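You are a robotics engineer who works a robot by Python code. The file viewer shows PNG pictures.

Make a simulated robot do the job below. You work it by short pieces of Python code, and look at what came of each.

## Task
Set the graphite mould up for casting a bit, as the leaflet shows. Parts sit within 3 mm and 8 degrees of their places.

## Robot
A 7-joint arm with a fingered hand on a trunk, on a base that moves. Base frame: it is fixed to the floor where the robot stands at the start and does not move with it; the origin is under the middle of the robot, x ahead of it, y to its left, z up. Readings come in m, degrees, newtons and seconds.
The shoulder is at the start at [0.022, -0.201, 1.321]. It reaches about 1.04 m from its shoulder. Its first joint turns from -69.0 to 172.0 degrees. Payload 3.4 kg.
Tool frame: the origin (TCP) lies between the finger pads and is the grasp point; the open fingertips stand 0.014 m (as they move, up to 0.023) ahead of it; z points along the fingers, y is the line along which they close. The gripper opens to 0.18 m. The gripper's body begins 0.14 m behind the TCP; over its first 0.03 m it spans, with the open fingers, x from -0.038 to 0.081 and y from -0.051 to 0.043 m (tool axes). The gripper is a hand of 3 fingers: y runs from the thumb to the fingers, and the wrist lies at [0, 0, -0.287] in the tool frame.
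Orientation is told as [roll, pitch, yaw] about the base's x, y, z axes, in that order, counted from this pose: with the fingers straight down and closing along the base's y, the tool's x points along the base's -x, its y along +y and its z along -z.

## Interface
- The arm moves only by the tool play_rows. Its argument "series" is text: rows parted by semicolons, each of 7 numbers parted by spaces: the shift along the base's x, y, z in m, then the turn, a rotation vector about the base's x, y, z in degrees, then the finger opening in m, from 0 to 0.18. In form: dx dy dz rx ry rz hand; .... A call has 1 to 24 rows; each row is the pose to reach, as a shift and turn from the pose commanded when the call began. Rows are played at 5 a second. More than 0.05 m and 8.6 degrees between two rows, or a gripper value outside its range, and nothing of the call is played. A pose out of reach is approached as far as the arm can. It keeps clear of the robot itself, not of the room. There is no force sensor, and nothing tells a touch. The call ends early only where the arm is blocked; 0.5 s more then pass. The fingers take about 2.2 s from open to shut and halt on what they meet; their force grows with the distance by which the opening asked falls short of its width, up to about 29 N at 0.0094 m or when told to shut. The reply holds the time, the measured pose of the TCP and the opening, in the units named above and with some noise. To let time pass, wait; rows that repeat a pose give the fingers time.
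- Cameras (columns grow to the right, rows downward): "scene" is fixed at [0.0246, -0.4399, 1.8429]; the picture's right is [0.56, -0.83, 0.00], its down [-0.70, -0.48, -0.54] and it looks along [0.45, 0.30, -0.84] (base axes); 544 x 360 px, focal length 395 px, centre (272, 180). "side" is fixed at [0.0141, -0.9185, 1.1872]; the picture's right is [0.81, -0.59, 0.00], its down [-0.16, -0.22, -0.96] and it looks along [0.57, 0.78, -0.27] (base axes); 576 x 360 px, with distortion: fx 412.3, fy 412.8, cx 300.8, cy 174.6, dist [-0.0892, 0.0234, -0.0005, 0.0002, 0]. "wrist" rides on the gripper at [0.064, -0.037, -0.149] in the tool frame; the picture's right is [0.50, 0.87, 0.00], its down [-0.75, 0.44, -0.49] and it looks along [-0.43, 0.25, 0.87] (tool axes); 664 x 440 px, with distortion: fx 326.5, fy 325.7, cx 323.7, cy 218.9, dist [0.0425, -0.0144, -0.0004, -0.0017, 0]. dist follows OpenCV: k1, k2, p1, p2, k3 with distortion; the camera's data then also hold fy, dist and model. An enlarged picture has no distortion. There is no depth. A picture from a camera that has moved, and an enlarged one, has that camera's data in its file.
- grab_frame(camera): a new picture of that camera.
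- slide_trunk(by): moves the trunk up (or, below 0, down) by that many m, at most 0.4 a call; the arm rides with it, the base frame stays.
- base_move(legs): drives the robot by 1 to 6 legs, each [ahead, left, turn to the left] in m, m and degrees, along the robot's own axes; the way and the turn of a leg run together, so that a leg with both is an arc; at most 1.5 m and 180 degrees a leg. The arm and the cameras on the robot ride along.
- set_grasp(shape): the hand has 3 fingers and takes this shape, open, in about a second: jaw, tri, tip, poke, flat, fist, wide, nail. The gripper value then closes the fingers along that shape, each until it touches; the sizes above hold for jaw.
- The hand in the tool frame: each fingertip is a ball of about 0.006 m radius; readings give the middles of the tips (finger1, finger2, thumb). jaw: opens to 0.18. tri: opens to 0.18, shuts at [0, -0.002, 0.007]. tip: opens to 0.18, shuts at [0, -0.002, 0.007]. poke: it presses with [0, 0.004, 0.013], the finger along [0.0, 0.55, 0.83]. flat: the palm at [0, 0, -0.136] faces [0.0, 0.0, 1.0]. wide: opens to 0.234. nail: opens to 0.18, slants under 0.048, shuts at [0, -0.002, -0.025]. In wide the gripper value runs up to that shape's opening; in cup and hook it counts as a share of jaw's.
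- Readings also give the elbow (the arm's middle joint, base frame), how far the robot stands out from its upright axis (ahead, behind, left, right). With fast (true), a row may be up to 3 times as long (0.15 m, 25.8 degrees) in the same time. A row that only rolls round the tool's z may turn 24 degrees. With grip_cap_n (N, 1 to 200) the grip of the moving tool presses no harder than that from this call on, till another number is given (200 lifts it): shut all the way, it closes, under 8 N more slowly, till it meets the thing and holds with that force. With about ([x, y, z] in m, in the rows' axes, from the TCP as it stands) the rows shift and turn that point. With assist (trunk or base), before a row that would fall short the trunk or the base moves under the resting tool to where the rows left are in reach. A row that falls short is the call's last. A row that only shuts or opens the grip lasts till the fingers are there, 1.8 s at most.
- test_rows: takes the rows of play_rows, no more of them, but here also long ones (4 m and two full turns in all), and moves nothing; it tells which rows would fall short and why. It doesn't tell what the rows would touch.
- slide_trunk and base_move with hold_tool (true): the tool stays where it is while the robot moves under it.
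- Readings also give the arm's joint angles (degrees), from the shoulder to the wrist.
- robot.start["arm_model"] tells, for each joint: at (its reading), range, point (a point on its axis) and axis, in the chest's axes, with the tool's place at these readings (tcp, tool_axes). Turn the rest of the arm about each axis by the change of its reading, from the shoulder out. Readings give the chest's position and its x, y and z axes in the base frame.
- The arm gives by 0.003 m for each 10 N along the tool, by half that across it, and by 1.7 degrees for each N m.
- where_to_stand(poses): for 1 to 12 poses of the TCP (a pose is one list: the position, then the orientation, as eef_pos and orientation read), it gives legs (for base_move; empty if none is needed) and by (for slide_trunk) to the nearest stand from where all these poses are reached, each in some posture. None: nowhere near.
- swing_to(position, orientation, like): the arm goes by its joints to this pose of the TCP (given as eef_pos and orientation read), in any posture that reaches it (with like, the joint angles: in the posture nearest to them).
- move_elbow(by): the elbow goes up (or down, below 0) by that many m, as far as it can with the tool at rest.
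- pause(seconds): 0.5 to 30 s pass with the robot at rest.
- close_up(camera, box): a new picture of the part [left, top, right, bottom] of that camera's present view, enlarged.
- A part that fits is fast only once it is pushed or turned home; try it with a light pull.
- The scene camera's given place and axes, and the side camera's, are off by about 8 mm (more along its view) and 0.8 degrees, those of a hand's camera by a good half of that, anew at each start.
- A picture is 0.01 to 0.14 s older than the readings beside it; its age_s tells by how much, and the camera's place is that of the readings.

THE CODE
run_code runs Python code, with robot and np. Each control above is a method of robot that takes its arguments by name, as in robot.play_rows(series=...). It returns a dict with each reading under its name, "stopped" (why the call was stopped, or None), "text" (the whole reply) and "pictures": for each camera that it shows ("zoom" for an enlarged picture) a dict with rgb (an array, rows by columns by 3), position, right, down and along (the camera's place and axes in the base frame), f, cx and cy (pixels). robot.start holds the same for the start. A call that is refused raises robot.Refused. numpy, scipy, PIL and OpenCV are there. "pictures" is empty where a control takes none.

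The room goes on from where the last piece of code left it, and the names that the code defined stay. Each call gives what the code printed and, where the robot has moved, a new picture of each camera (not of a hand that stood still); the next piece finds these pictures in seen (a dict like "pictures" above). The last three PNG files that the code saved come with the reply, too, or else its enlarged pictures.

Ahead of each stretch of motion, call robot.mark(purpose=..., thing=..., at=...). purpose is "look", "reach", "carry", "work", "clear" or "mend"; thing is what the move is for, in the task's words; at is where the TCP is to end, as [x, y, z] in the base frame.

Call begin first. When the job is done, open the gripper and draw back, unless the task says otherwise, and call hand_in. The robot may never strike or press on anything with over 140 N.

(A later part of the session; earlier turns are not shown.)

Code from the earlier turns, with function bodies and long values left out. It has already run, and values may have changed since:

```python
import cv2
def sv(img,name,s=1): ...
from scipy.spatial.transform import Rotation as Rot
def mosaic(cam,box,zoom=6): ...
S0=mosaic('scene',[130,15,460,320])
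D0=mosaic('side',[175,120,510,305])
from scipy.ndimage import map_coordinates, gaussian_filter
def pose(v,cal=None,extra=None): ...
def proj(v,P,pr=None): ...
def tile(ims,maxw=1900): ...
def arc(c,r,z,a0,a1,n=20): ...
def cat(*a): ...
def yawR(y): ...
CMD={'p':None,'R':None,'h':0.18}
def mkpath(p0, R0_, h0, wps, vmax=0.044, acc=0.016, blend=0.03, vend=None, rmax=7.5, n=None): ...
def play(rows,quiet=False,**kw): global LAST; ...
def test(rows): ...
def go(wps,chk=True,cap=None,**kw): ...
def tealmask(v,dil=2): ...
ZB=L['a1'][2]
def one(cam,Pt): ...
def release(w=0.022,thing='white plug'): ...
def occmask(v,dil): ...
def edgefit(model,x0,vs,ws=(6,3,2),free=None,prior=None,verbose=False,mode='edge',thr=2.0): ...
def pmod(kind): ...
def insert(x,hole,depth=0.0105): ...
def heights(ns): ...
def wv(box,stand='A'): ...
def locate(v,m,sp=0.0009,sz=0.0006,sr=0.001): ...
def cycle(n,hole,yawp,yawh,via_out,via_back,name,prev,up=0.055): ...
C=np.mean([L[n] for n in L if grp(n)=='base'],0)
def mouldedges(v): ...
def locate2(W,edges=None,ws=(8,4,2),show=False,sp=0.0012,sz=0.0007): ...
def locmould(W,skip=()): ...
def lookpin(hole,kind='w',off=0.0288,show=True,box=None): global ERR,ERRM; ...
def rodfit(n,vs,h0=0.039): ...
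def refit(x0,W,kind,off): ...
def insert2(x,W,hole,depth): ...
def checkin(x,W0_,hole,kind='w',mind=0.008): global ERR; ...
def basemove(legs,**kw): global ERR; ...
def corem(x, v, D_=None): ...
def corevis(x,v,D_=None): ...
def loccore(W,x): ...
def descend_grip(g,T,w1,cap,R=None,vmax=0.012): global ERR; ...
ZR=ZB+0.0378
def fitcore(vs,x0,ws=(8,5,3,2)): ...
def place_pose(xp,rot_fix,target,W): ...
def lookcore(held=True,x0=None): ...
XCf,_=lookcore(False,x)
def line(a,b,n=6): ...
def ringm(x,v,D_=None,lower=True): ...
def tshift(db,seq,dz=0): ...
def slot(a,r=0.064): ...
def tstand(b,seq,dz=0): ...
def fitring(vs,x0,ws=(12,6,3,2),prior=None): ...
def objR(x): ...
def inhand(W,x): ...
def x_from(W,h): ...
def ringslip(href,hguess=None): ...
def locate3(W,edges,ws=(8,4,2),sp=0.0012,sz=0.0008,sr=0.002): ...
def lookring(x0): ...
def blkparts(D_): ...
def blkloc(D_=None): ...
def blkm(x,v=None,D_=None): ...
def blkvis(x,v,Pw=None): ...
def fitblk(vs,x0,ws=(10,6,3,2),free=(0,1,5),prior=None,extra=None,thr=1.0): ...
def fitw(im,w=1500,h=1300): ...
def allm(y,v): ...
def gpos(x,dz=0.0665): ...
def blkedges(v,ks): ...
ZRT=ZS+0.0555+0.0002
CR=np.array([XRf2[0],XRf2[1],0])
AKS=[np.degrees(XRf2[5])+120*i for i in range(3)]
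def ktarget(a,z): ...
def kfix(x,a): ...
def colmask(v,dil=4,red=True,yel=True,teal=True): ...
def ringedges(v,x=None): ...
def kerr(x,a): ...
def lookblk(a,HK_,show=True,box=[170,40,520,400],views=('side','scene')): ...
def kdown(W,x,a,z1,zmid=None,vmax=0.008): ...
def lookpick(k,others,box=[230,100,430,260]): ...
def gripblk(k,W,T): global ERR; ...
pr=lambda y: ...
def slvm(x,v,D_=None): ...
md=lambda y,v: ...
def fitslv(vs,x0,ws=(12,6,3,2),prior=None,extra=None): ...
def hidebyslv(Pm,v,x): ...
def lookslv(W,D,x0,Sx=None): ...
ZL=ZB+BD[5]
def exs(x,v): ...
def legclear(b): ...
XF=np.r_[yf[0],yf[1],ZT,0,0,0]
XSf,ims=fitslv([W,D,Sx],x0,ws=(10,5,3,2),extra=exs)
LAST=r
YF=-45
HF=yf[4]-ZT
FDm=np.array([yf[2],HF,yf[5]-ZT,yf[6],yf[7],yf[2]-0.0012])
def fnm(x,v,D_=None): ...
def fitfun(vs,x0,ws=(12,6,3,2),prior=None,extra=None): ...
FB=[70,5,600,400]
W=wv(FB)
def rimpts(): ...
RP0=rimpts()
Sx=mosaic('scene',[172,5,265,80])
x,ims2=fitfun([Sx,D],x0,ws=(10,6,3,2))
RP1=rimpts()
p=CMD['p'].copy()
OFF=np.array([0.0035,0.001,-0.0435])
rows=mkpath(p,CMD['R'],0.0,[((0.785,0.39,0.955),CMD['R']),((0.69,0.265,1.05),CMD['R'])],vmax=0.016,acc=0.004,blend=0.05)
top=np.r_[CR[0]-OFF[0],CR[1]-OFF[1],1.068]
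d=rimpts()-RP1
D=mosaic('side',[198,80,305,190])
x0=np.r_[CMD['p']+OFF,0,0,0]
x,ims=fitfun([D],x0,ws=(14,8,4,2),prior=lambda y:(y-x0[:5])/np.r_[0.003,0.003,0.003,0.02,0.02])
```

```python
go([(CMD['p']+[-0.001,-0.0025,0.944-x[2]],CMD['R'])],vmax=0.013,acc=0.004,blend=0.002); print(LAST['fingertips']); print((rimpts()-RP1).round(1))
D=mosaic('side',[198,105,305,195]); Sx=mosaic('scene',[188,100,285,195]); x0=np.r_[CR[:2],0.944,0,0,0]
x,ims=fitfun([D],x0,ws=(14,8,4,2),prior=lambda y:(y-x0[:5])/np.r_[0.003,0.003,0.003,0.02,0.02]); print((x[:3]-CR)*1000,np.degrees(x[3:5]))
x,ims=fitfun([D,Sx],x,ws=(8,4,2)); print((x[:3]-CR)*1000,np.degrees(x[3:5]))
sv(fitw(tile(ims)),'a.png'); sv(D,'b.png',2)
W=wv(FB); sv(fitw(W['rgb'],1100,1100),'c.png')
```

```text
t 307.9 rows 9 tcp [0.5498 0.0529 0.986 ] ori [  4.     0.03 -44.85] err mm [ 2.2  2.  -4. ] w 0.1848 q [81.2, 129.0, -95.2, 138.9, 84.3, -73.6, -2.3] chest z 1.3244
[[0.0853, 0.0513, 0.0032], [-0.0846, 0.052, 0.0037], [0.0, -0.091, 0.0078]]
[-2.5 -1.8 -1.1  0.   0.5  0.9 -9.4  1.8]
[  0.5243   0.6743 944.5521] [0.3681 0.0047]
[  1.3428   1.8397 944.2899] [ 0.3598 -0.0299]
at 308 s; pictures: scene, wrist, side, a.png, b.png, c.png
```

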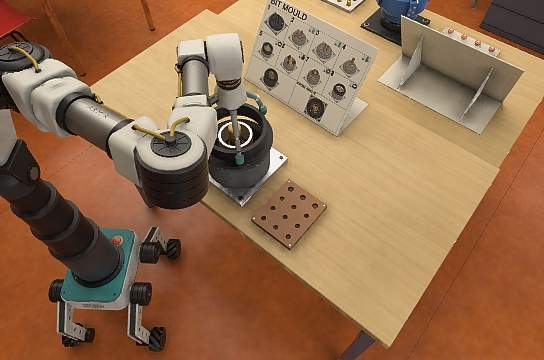

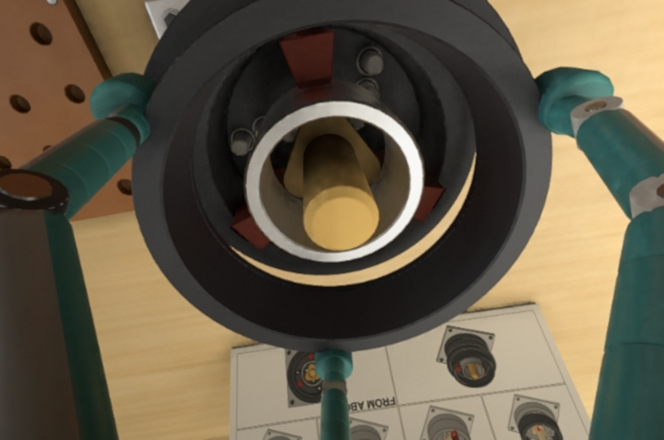

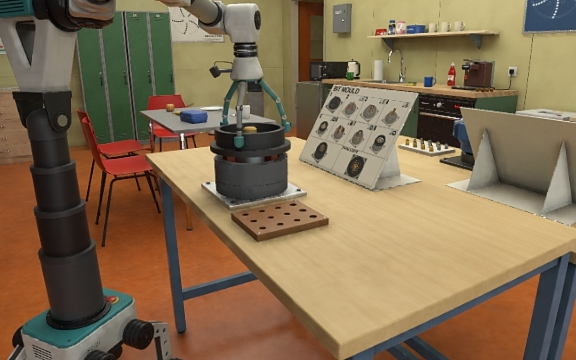

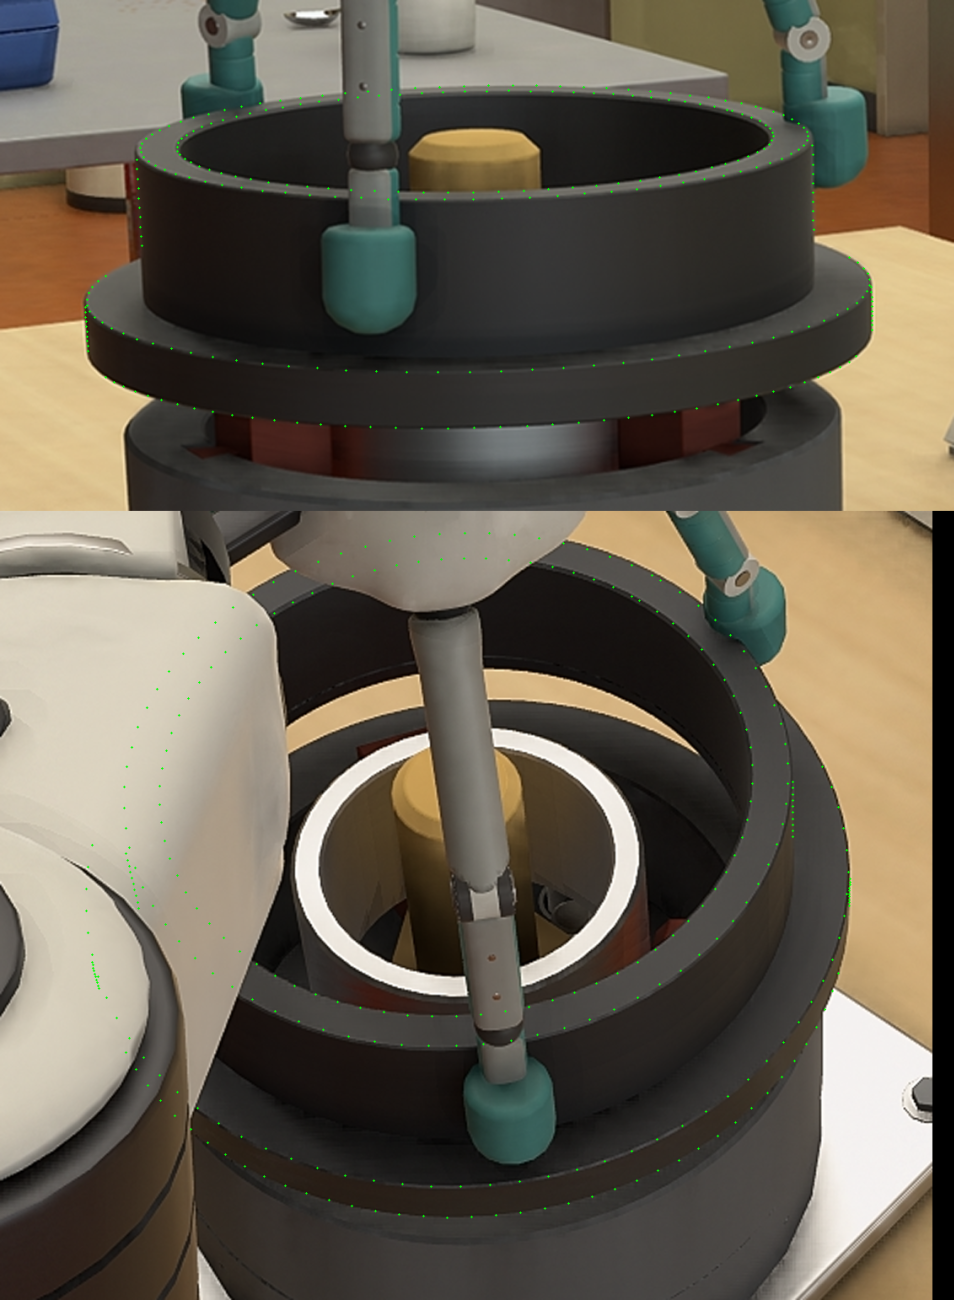

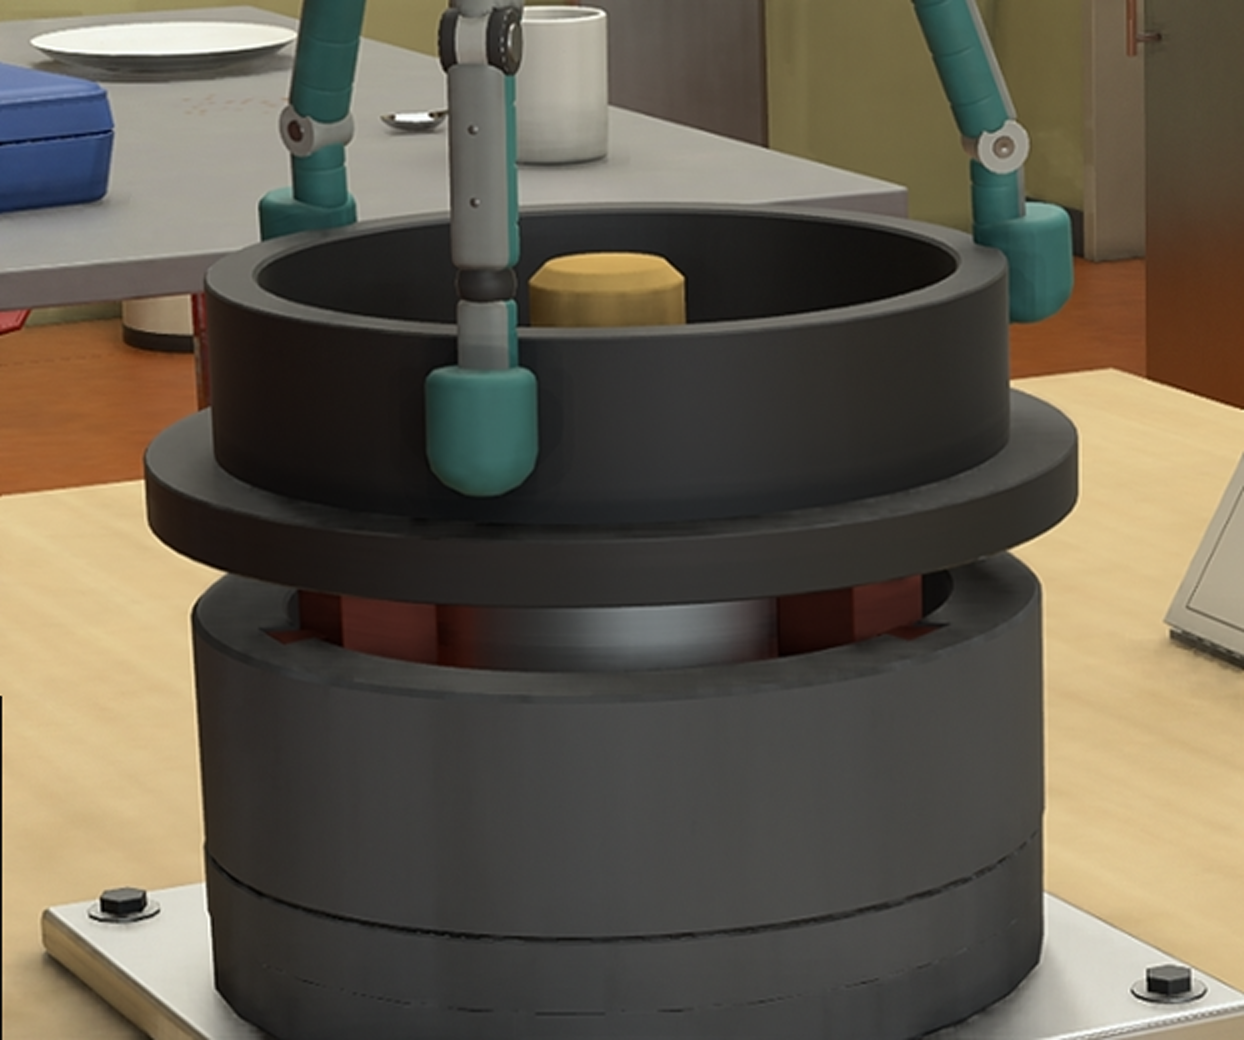

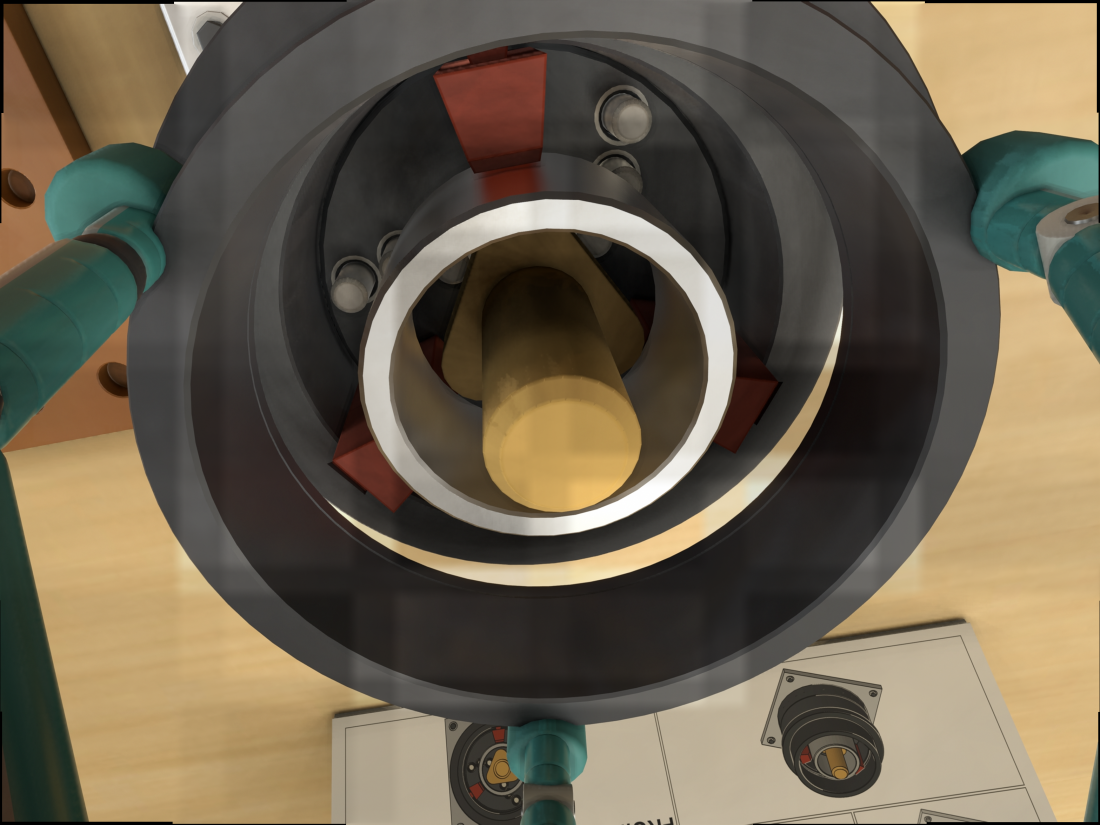

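```python
xb_,_=fitfun([S0,D0],XF,ws=(6,3,2)); print('bias',(xb_[:3]-XF[:3])*1000,np.degrees(xb_[3:5]))
# wrist camera located on the sleeve top, funnel from its outlines
Pm,Tm=slvm(XSf,W); Pm,Tm=Pm[:120],Tm[:120]
e=locate2(W,(Pm,Tm),ws=(24,12,6,3,2),sp=0.002,sz=0.0015); T=W['tcp']+e[:3]; print('ERR',(T-CMD['p'])*1000)
cp=pose(W)[0]; a0=np.arctan2(cp[1]-CR[1],cp[0]-CR[0])
def wm(y,v):
    Q=Rot.from_rotvec([x[3],x[4],0]).as_matrix()
    Pm,Tm=cat(arc([0,0],FDm[0]-0.0002,HF-0.0011,a0+np.pi-1.5,a0+np.pi+1.5,70),arc([0,0],FDm[4],HF,0,6.25,120),arc([0,0],y[4],y[3],a0+np.pi-1.1,a0+np.pi+0.7,50))
    return Pm@Q.T+y[:3],Tm@Q.T
y0=np.r_[x[:3],0.009,0.0803]
y=edgefit(wm,y0,[W],ws=(30,16,8,4,2),thr=1.0,prior=lambda y:(y-y0)/np.r_[0.005,0.005,0.0005,0.01,0.0002]); print((y[:3]-CR)*1000,y[3:]*1000)
im=cv2.resize(W['rgb'],None,fx=0.4,fy=0.4,interpolation=cv2.INTER_AREA)
for u in proj(W,np.vstack([wm(y,W)[0],Pm]))*0.4: cv2.circle(im,(int(u[0]),int(u[1])),1,(0,255,0),-1)
sv(im,'a.png')
```

```text
bias [ 0.6174  0.9672 -0.779 ] [-0.1021  0.1278]
ERR [ 1.6694  1.3328 -5.0596]
[  2.4015   2.5704 943.7755] [ 9.3937 80.3824]
at 308 s; pictures: a.png
```

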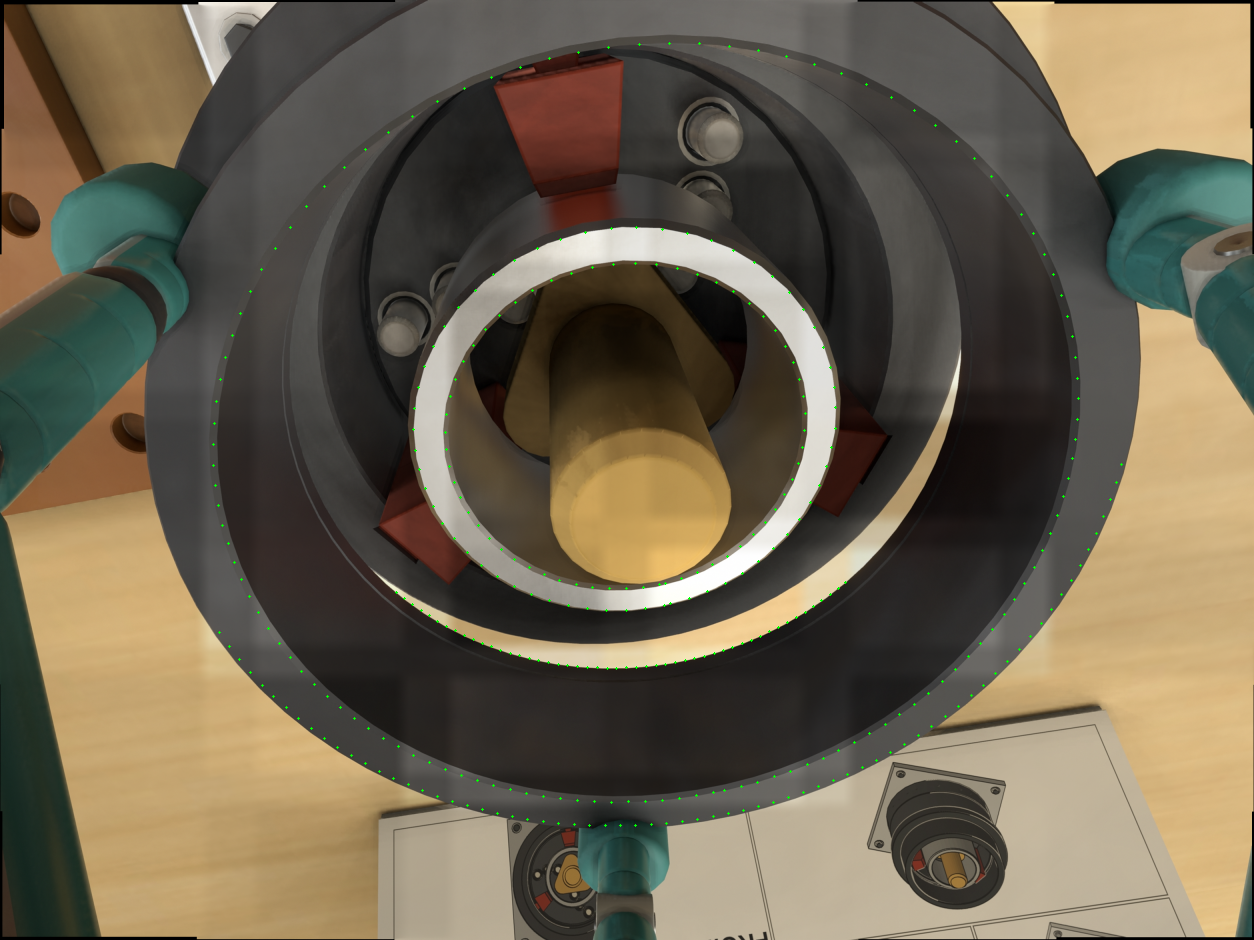

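```python
xx=x.copy(); xx[:2]=CR[:2]+[0.0018,0.0021]; xx[2]=0.9442
Q=Rot.from_rotvec([-0.8*x[3],-0.8*x[4],0]).as_matrix()
p1,R1=place_pose(xx[:3],Q,CR+[0,0,0.9155],W)
go([(p1+[0,0,0.021],R1),(p1,R1)],vmax=0.005,acc=0.003,blend=0.002); print(LAST['fingertips']); print((rimpts()-RP1).round(1))
D=mosaic('side',[198,105,305,195]); Sx=mosaic('scene',[188,100,285,195]); x0=np.r_[CR[:2],0.9155,0,0,0]
x,ims=fitfun([D],x0,ws=(14,8,4,2),prior=lambda y:(y-x0[:5])/np.r_[0.003,0.003,0.003,0.02,0.02]); print((x[:3]-CR)*1000,np.degrees(x[3:5]))
x,ims=fitfun([D,Sx],x,ws=(8,4,2)); print((x[:3]-CR)*1000,np.degrees(x[3:5]),ZRT)
sv(fitw(tile(ims)),'a.png'); sv(D,'b.png',2)
```

```text
t 310.2 rows 8 tcp [0.548  0.0502 0.9568] ori [  3.94   0.1  -44.94] err mm [ 2.2  1.2 -4.6] w 0.1848 q [80.1, 128.1, -100.3, 138.0, 80.2, -69.2, -1.7] chest z 1.3244
[[0.0853, 0.0513, 0.0032], [-0.0846, 0.052, 0.0037], [0.0, -0.091, 0.0078]]
[-2.4 -1.7 -1.1 -0.   8.8  1.   2.9  1.7]
[ -1.6321  -2.0057 916.2686] [0.4221 0.0258]
[ -0.4857  -0.292  915.846 ] [ 0.4075 -0.0129] 0.9229809699414333
at 310 s; pictures: scene, wrist, side, a.png, b.png
```

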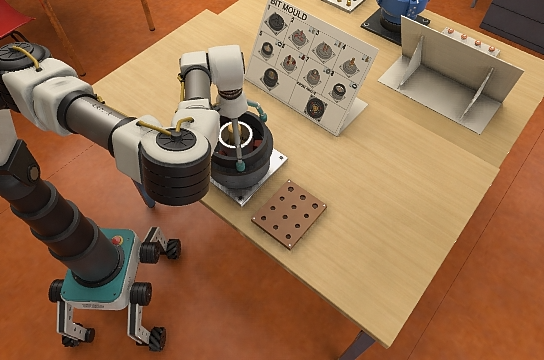

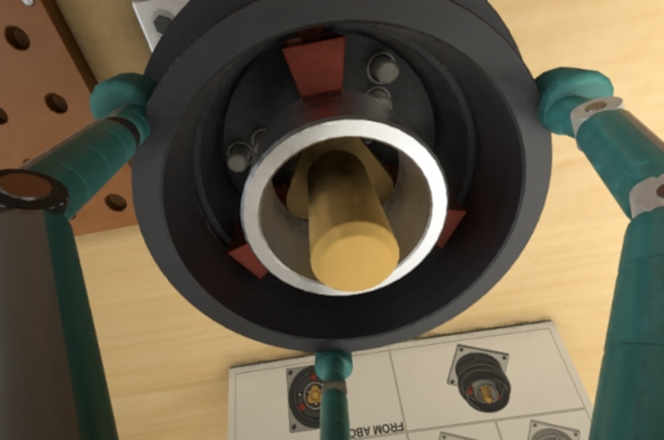

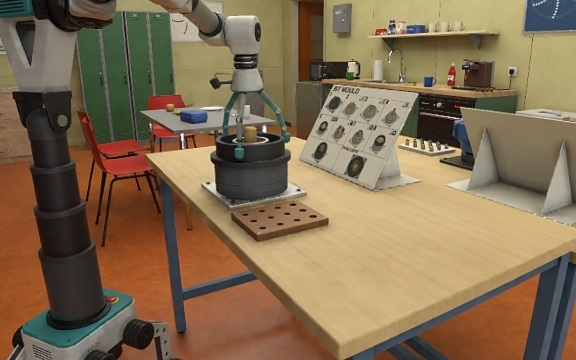

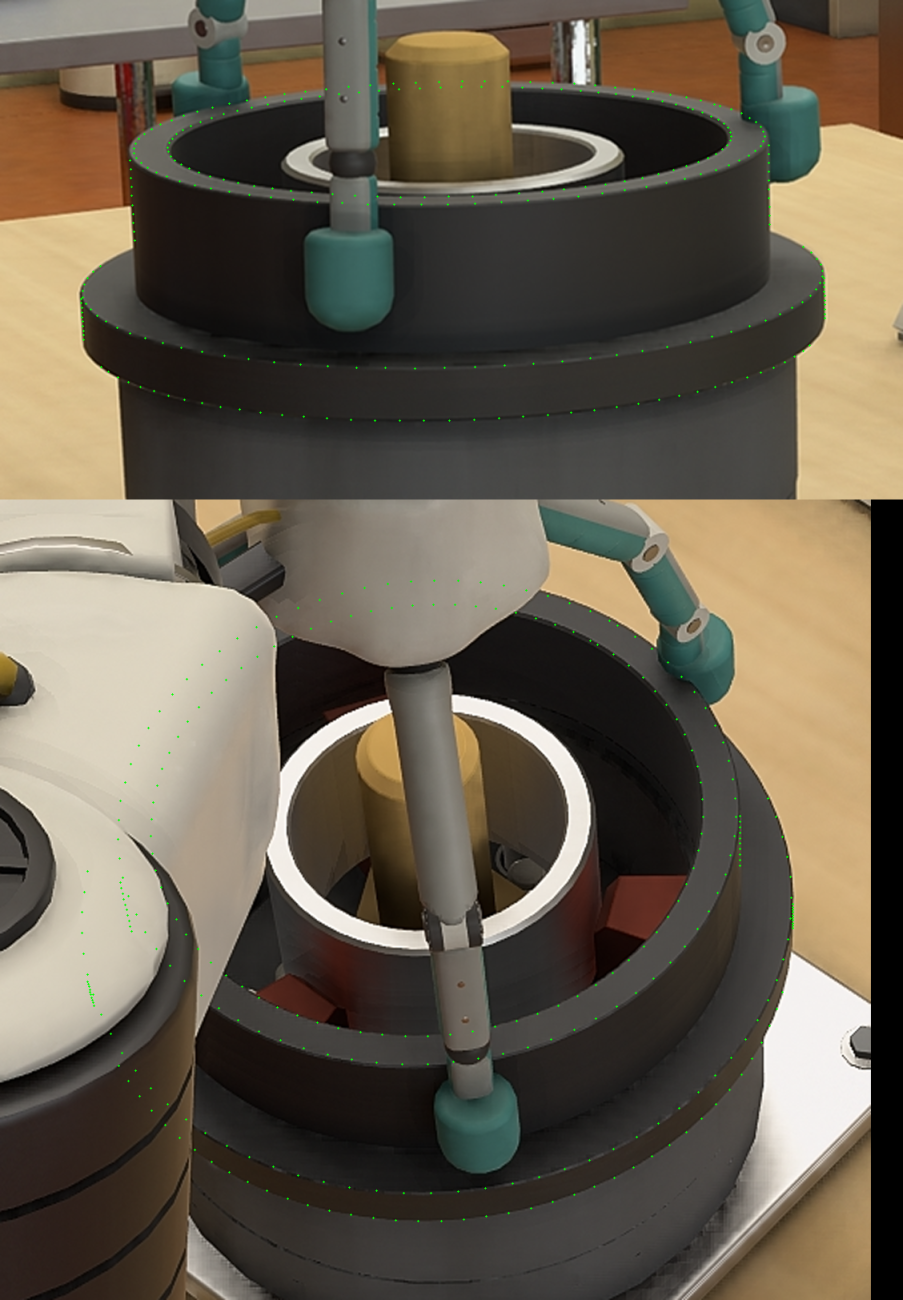

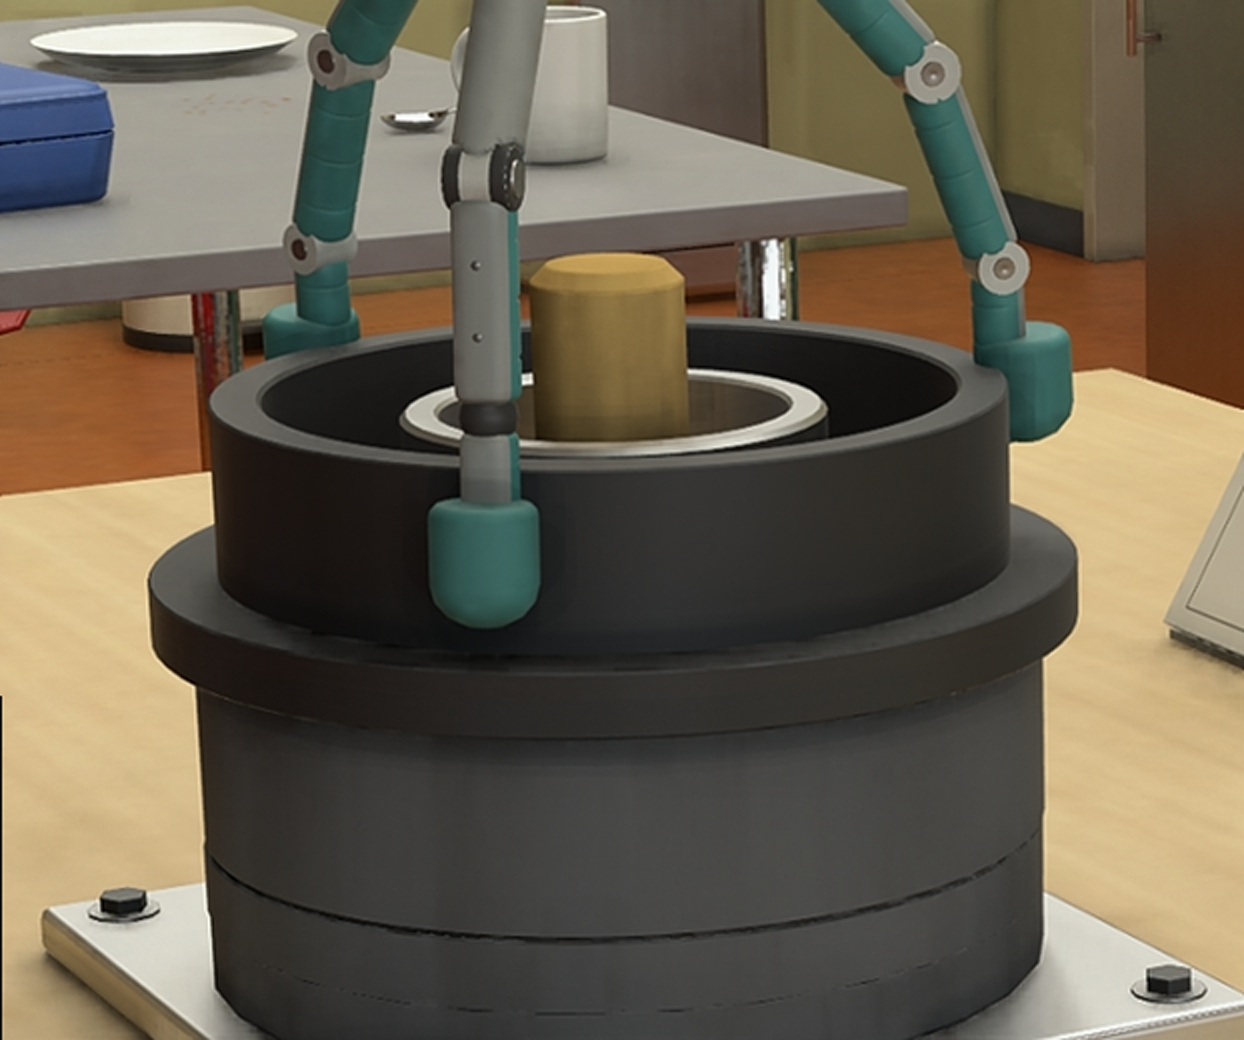

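```python
p=CMD['p']+[0.0002,0.0001,-0.0020]; Rn=Rot.from_rotvec([-0.7*x[3],-0.7*x[4],0]).as_matrix()@CMD['R']
rows=mkpath(p,Rn,0.214,[(p+[0,0,0.05],Rn,0.214),(p+[0.0,0.003,0.17],yawR(YF),0.20)],vmax=0.032,acc=0.010,blend=0.01)
assert 'every row' in test(rows)
play([(p,Rn,0.0)],quiet=True)
release(0.214,'funnel ring'); print(LAST['width'],LAST['fingertips']); assert LAST['width']>0.205
robot.mark(purpose='clear',thing='funnel ring',at=[float(C[0]),float(C[1]),1.125])
play(rows)
D=mosaic('side',[198,105,305,205]); Sx=mosaic('scene',[188,100,285,195]); x0=np.r_[CR[:2],0.9145,0,0,0]
XFf,ims=fitfun([D,Sx],x0,ws=(8,4,2)); print((XFf[:3]-[C[0],C[1],0])*1000,np.degrees(XFf[3:5]))
W=wv([190,5,470,260]); sv(fitw(W['rgb'],1300,1300),'a.png'); sv(D,'b.png',2); sv(Sx,'c.png',2)
```

```text
0.2153 [[0.0981, 0.0568, -0.0041], [-0.0982, 0.057, -0.0041], [-0.0007, -0.1137, -0.0044]]
t 315.2 rows 9 tcp [0.5471 0.0537 1.1255] ori [  0.02  -0.06 -45.39] err mm [ 1.1  1.5 -3.9] w 0.2009 q [80.8, 127.2, -67.0, 136.9, 104.9, -96.1, -0.3] chest z 1.3227
[ -0.108   -0.7383 915.0039] [ 0.1225 -0.0938]
at 315 s; pictures: scene, wrist, side, a.png, b.png, c.png
```

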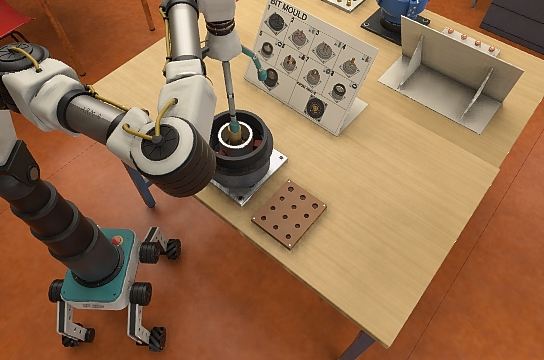

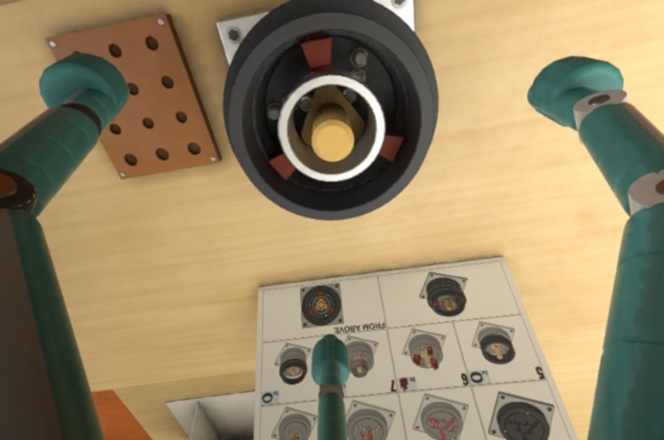

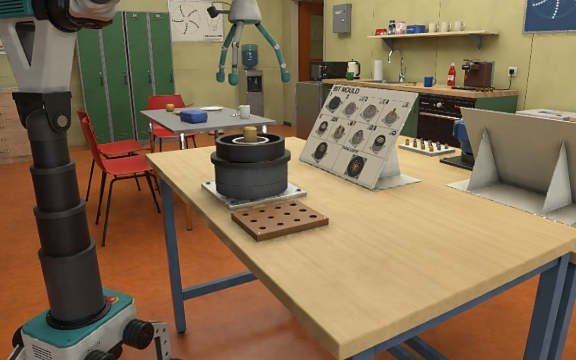

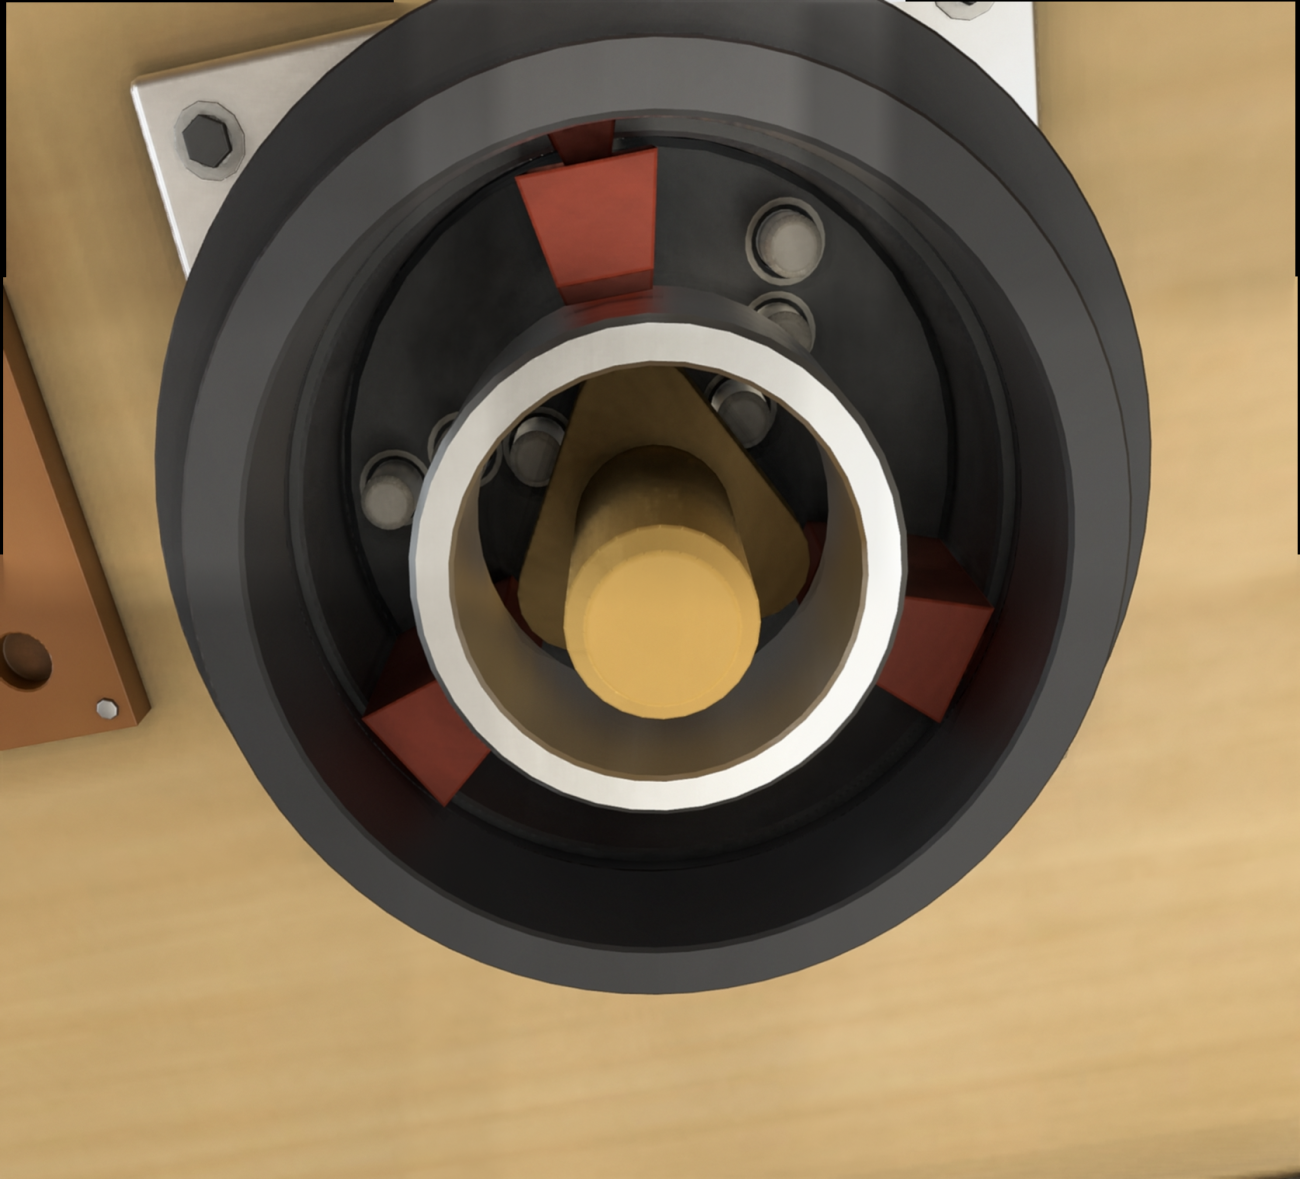

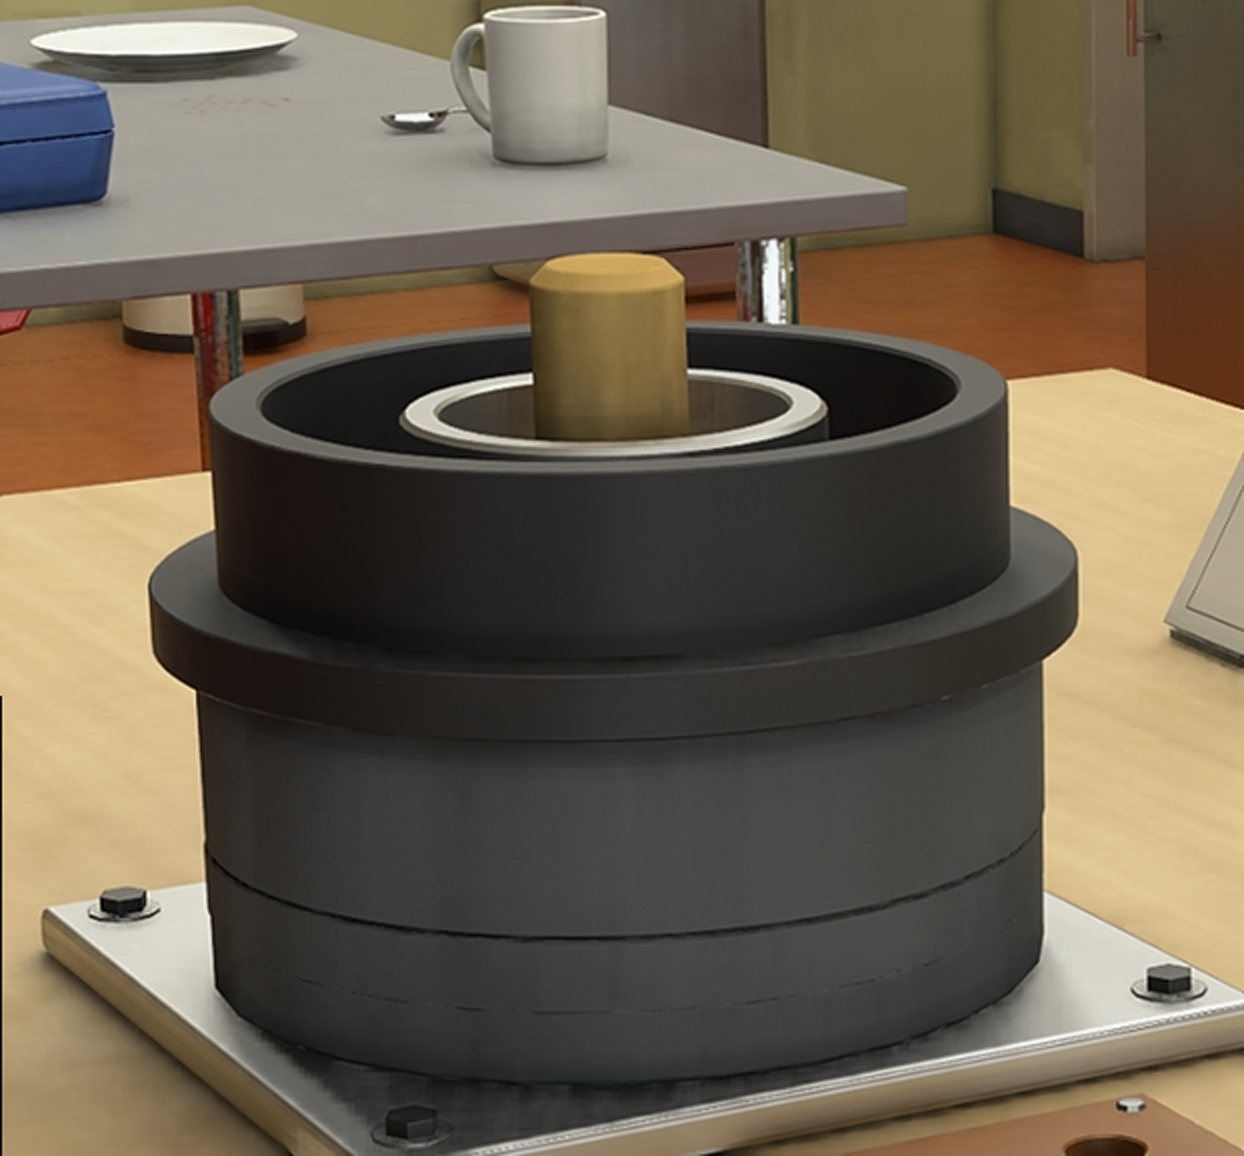

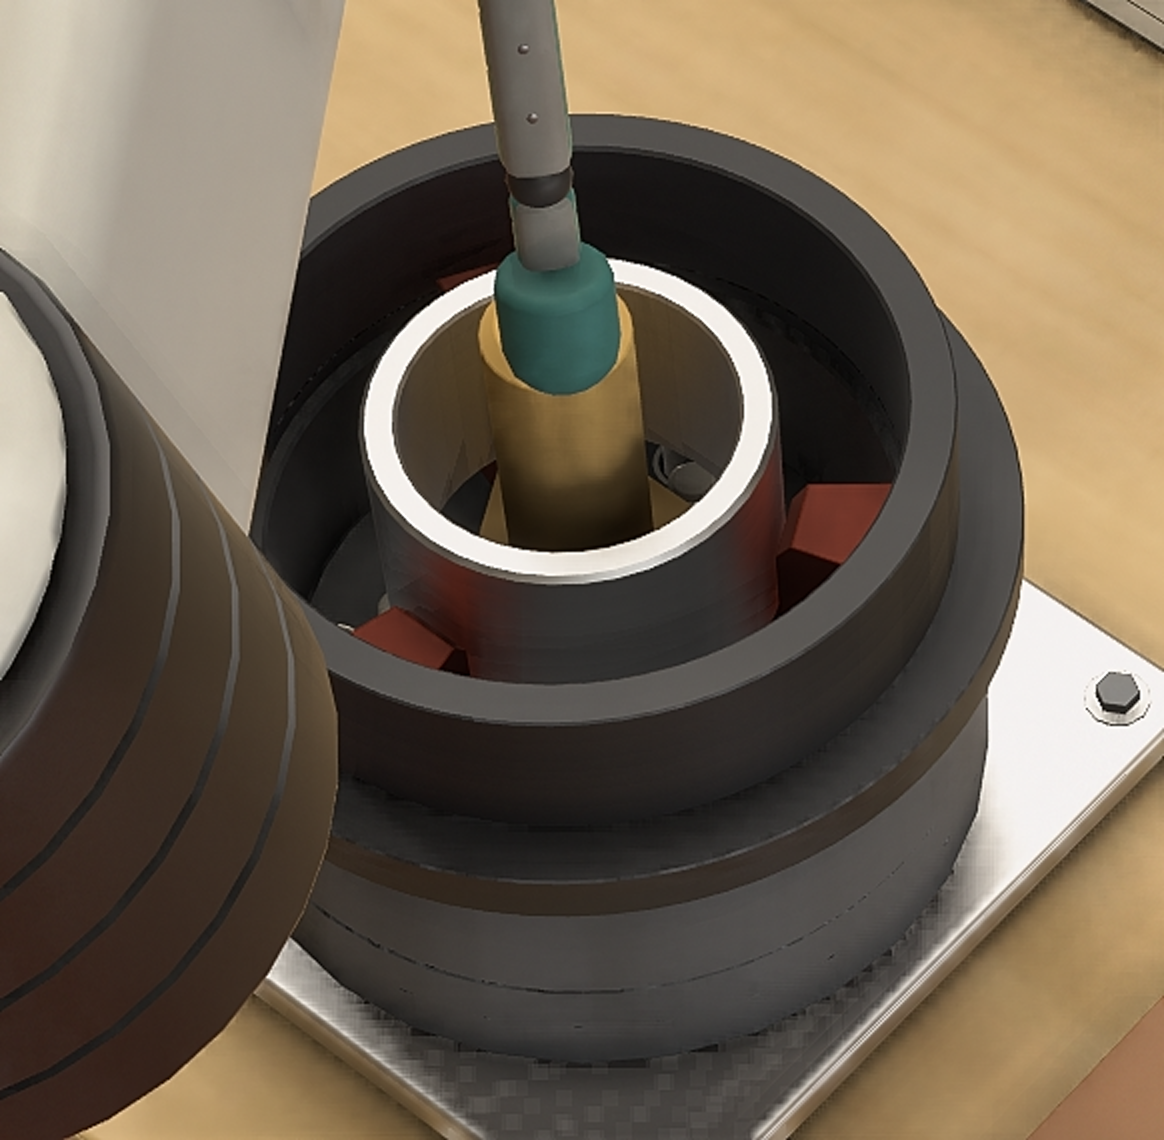

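```python
E1=cat(*[arc(XFf[:2],r_,XFf[2]+HF,0,6.25,100) for r_ in (FDm[4],FDm[5])])
e=locate2(W,E1,ws=(14,6,3,2),sp=0.002,sz=0.001); print('ERR',(W['tcp']+e[:3]-CMD['p'])*1000)
C3=np.array([C[0],C[1],0])
def hid(Pm,v,sl=True,co=True):
    cp=pose(v)[0]; ok=np.ones(len(Pm),bool); d=cp-Pm; d/=np.linalg.norm(d,axis=1)[:,None]
    for s in np.linspace(0.001,0.25,250):
        q=Pm+s*d; r_=np.linalg.norm(q[:,:2]-CR[:2],axis=1)
        ok&=~((r_>0.079)&(r_<0.1)&(q[:,2]<0.9725))
        if co: ok&=~((r_<0.0205)&(q[:,2]<1.002))
        if sl: ok&=~((r_>0.039)&(r_<0.052)&(q[:,2]<0.968)&(q[:,2]>0.906))
    return ok
xs_,_=fitslv([W,D,Sx],XSf,ws=(6,3,2),extra=lambda x,v: hid(slvm(x,v)[0],v,sl=False)); print('sleeve',((xs_[:3]-C3-[0,0,ZL])*1000).round(2),np.degrees(xs_[3:5]).round(2))
for v in (W,D): tealmask(v,4); v['mask']=(lambda tm,vis:(lambda Pm,uv: tm(Pm,uv)&vis))(v['mask'],corevis(XCf,v)&hid(corem(XCf,v)[0],v,co=False))
xc_=edgefit(lambda x,v: corem(x,v),XCf,[W,D],ws=(6,3,2),thr=1.0); print('core',((xc_[:3]-C3-[0,0,ZR])*1000).round(2),np.degrees(xc_[3:]).round(2))
for v in (W,D): v.pop('mask')
for a_ in AKS:
    x0=np.r_[ktarget(a_,ZB),0,0,np.radians(a_)]
    xk,_=fitblk([W],x0,ws=(6,3,2),free=(0,1,5),extra=lambda xk,v: hid(blkm(xk)[0],v)); kerr(xk,a_)
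Lf=mosaic('wrist',[270,265,500,335]); sv(Lf['rgb'][::-1,::-1].copy(),'a.png')
```

```text
ERR [ 0.8881  0.8557 -6.7345]
sleeve [0.83 0.15 1.14] [ 0.23 -0.16]
core [ 0.63  0.35 -9.44] [-0.02 -0.36 54.96]
radial -0.89 lateral -0.72 above floor 0.00 | lean out 0.00 lean lat 0.00 yaw 0.45
radial 0.38 lateral -0.25 above floor 0.00 | lean out 0.00 lean lat 0.00 yaw 0.23
radial -1.01 lateral 0.10 above floor 0.00 | lean out 0.00 lean lat 0.00 yaw -1.62
at 315 s; pictures: a.png
```

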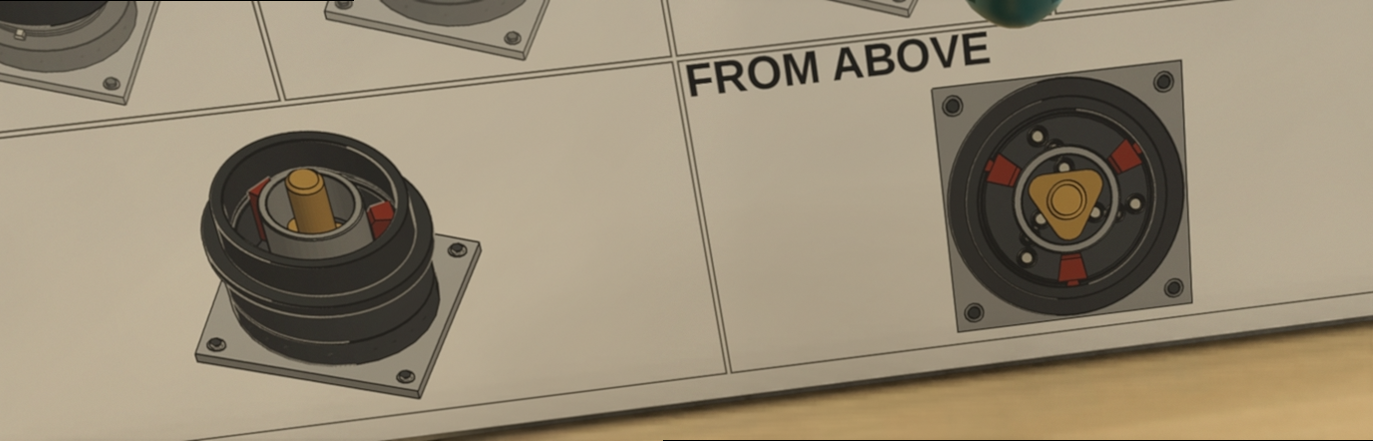

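Request:
hand_in()

```text
Handed in.
```

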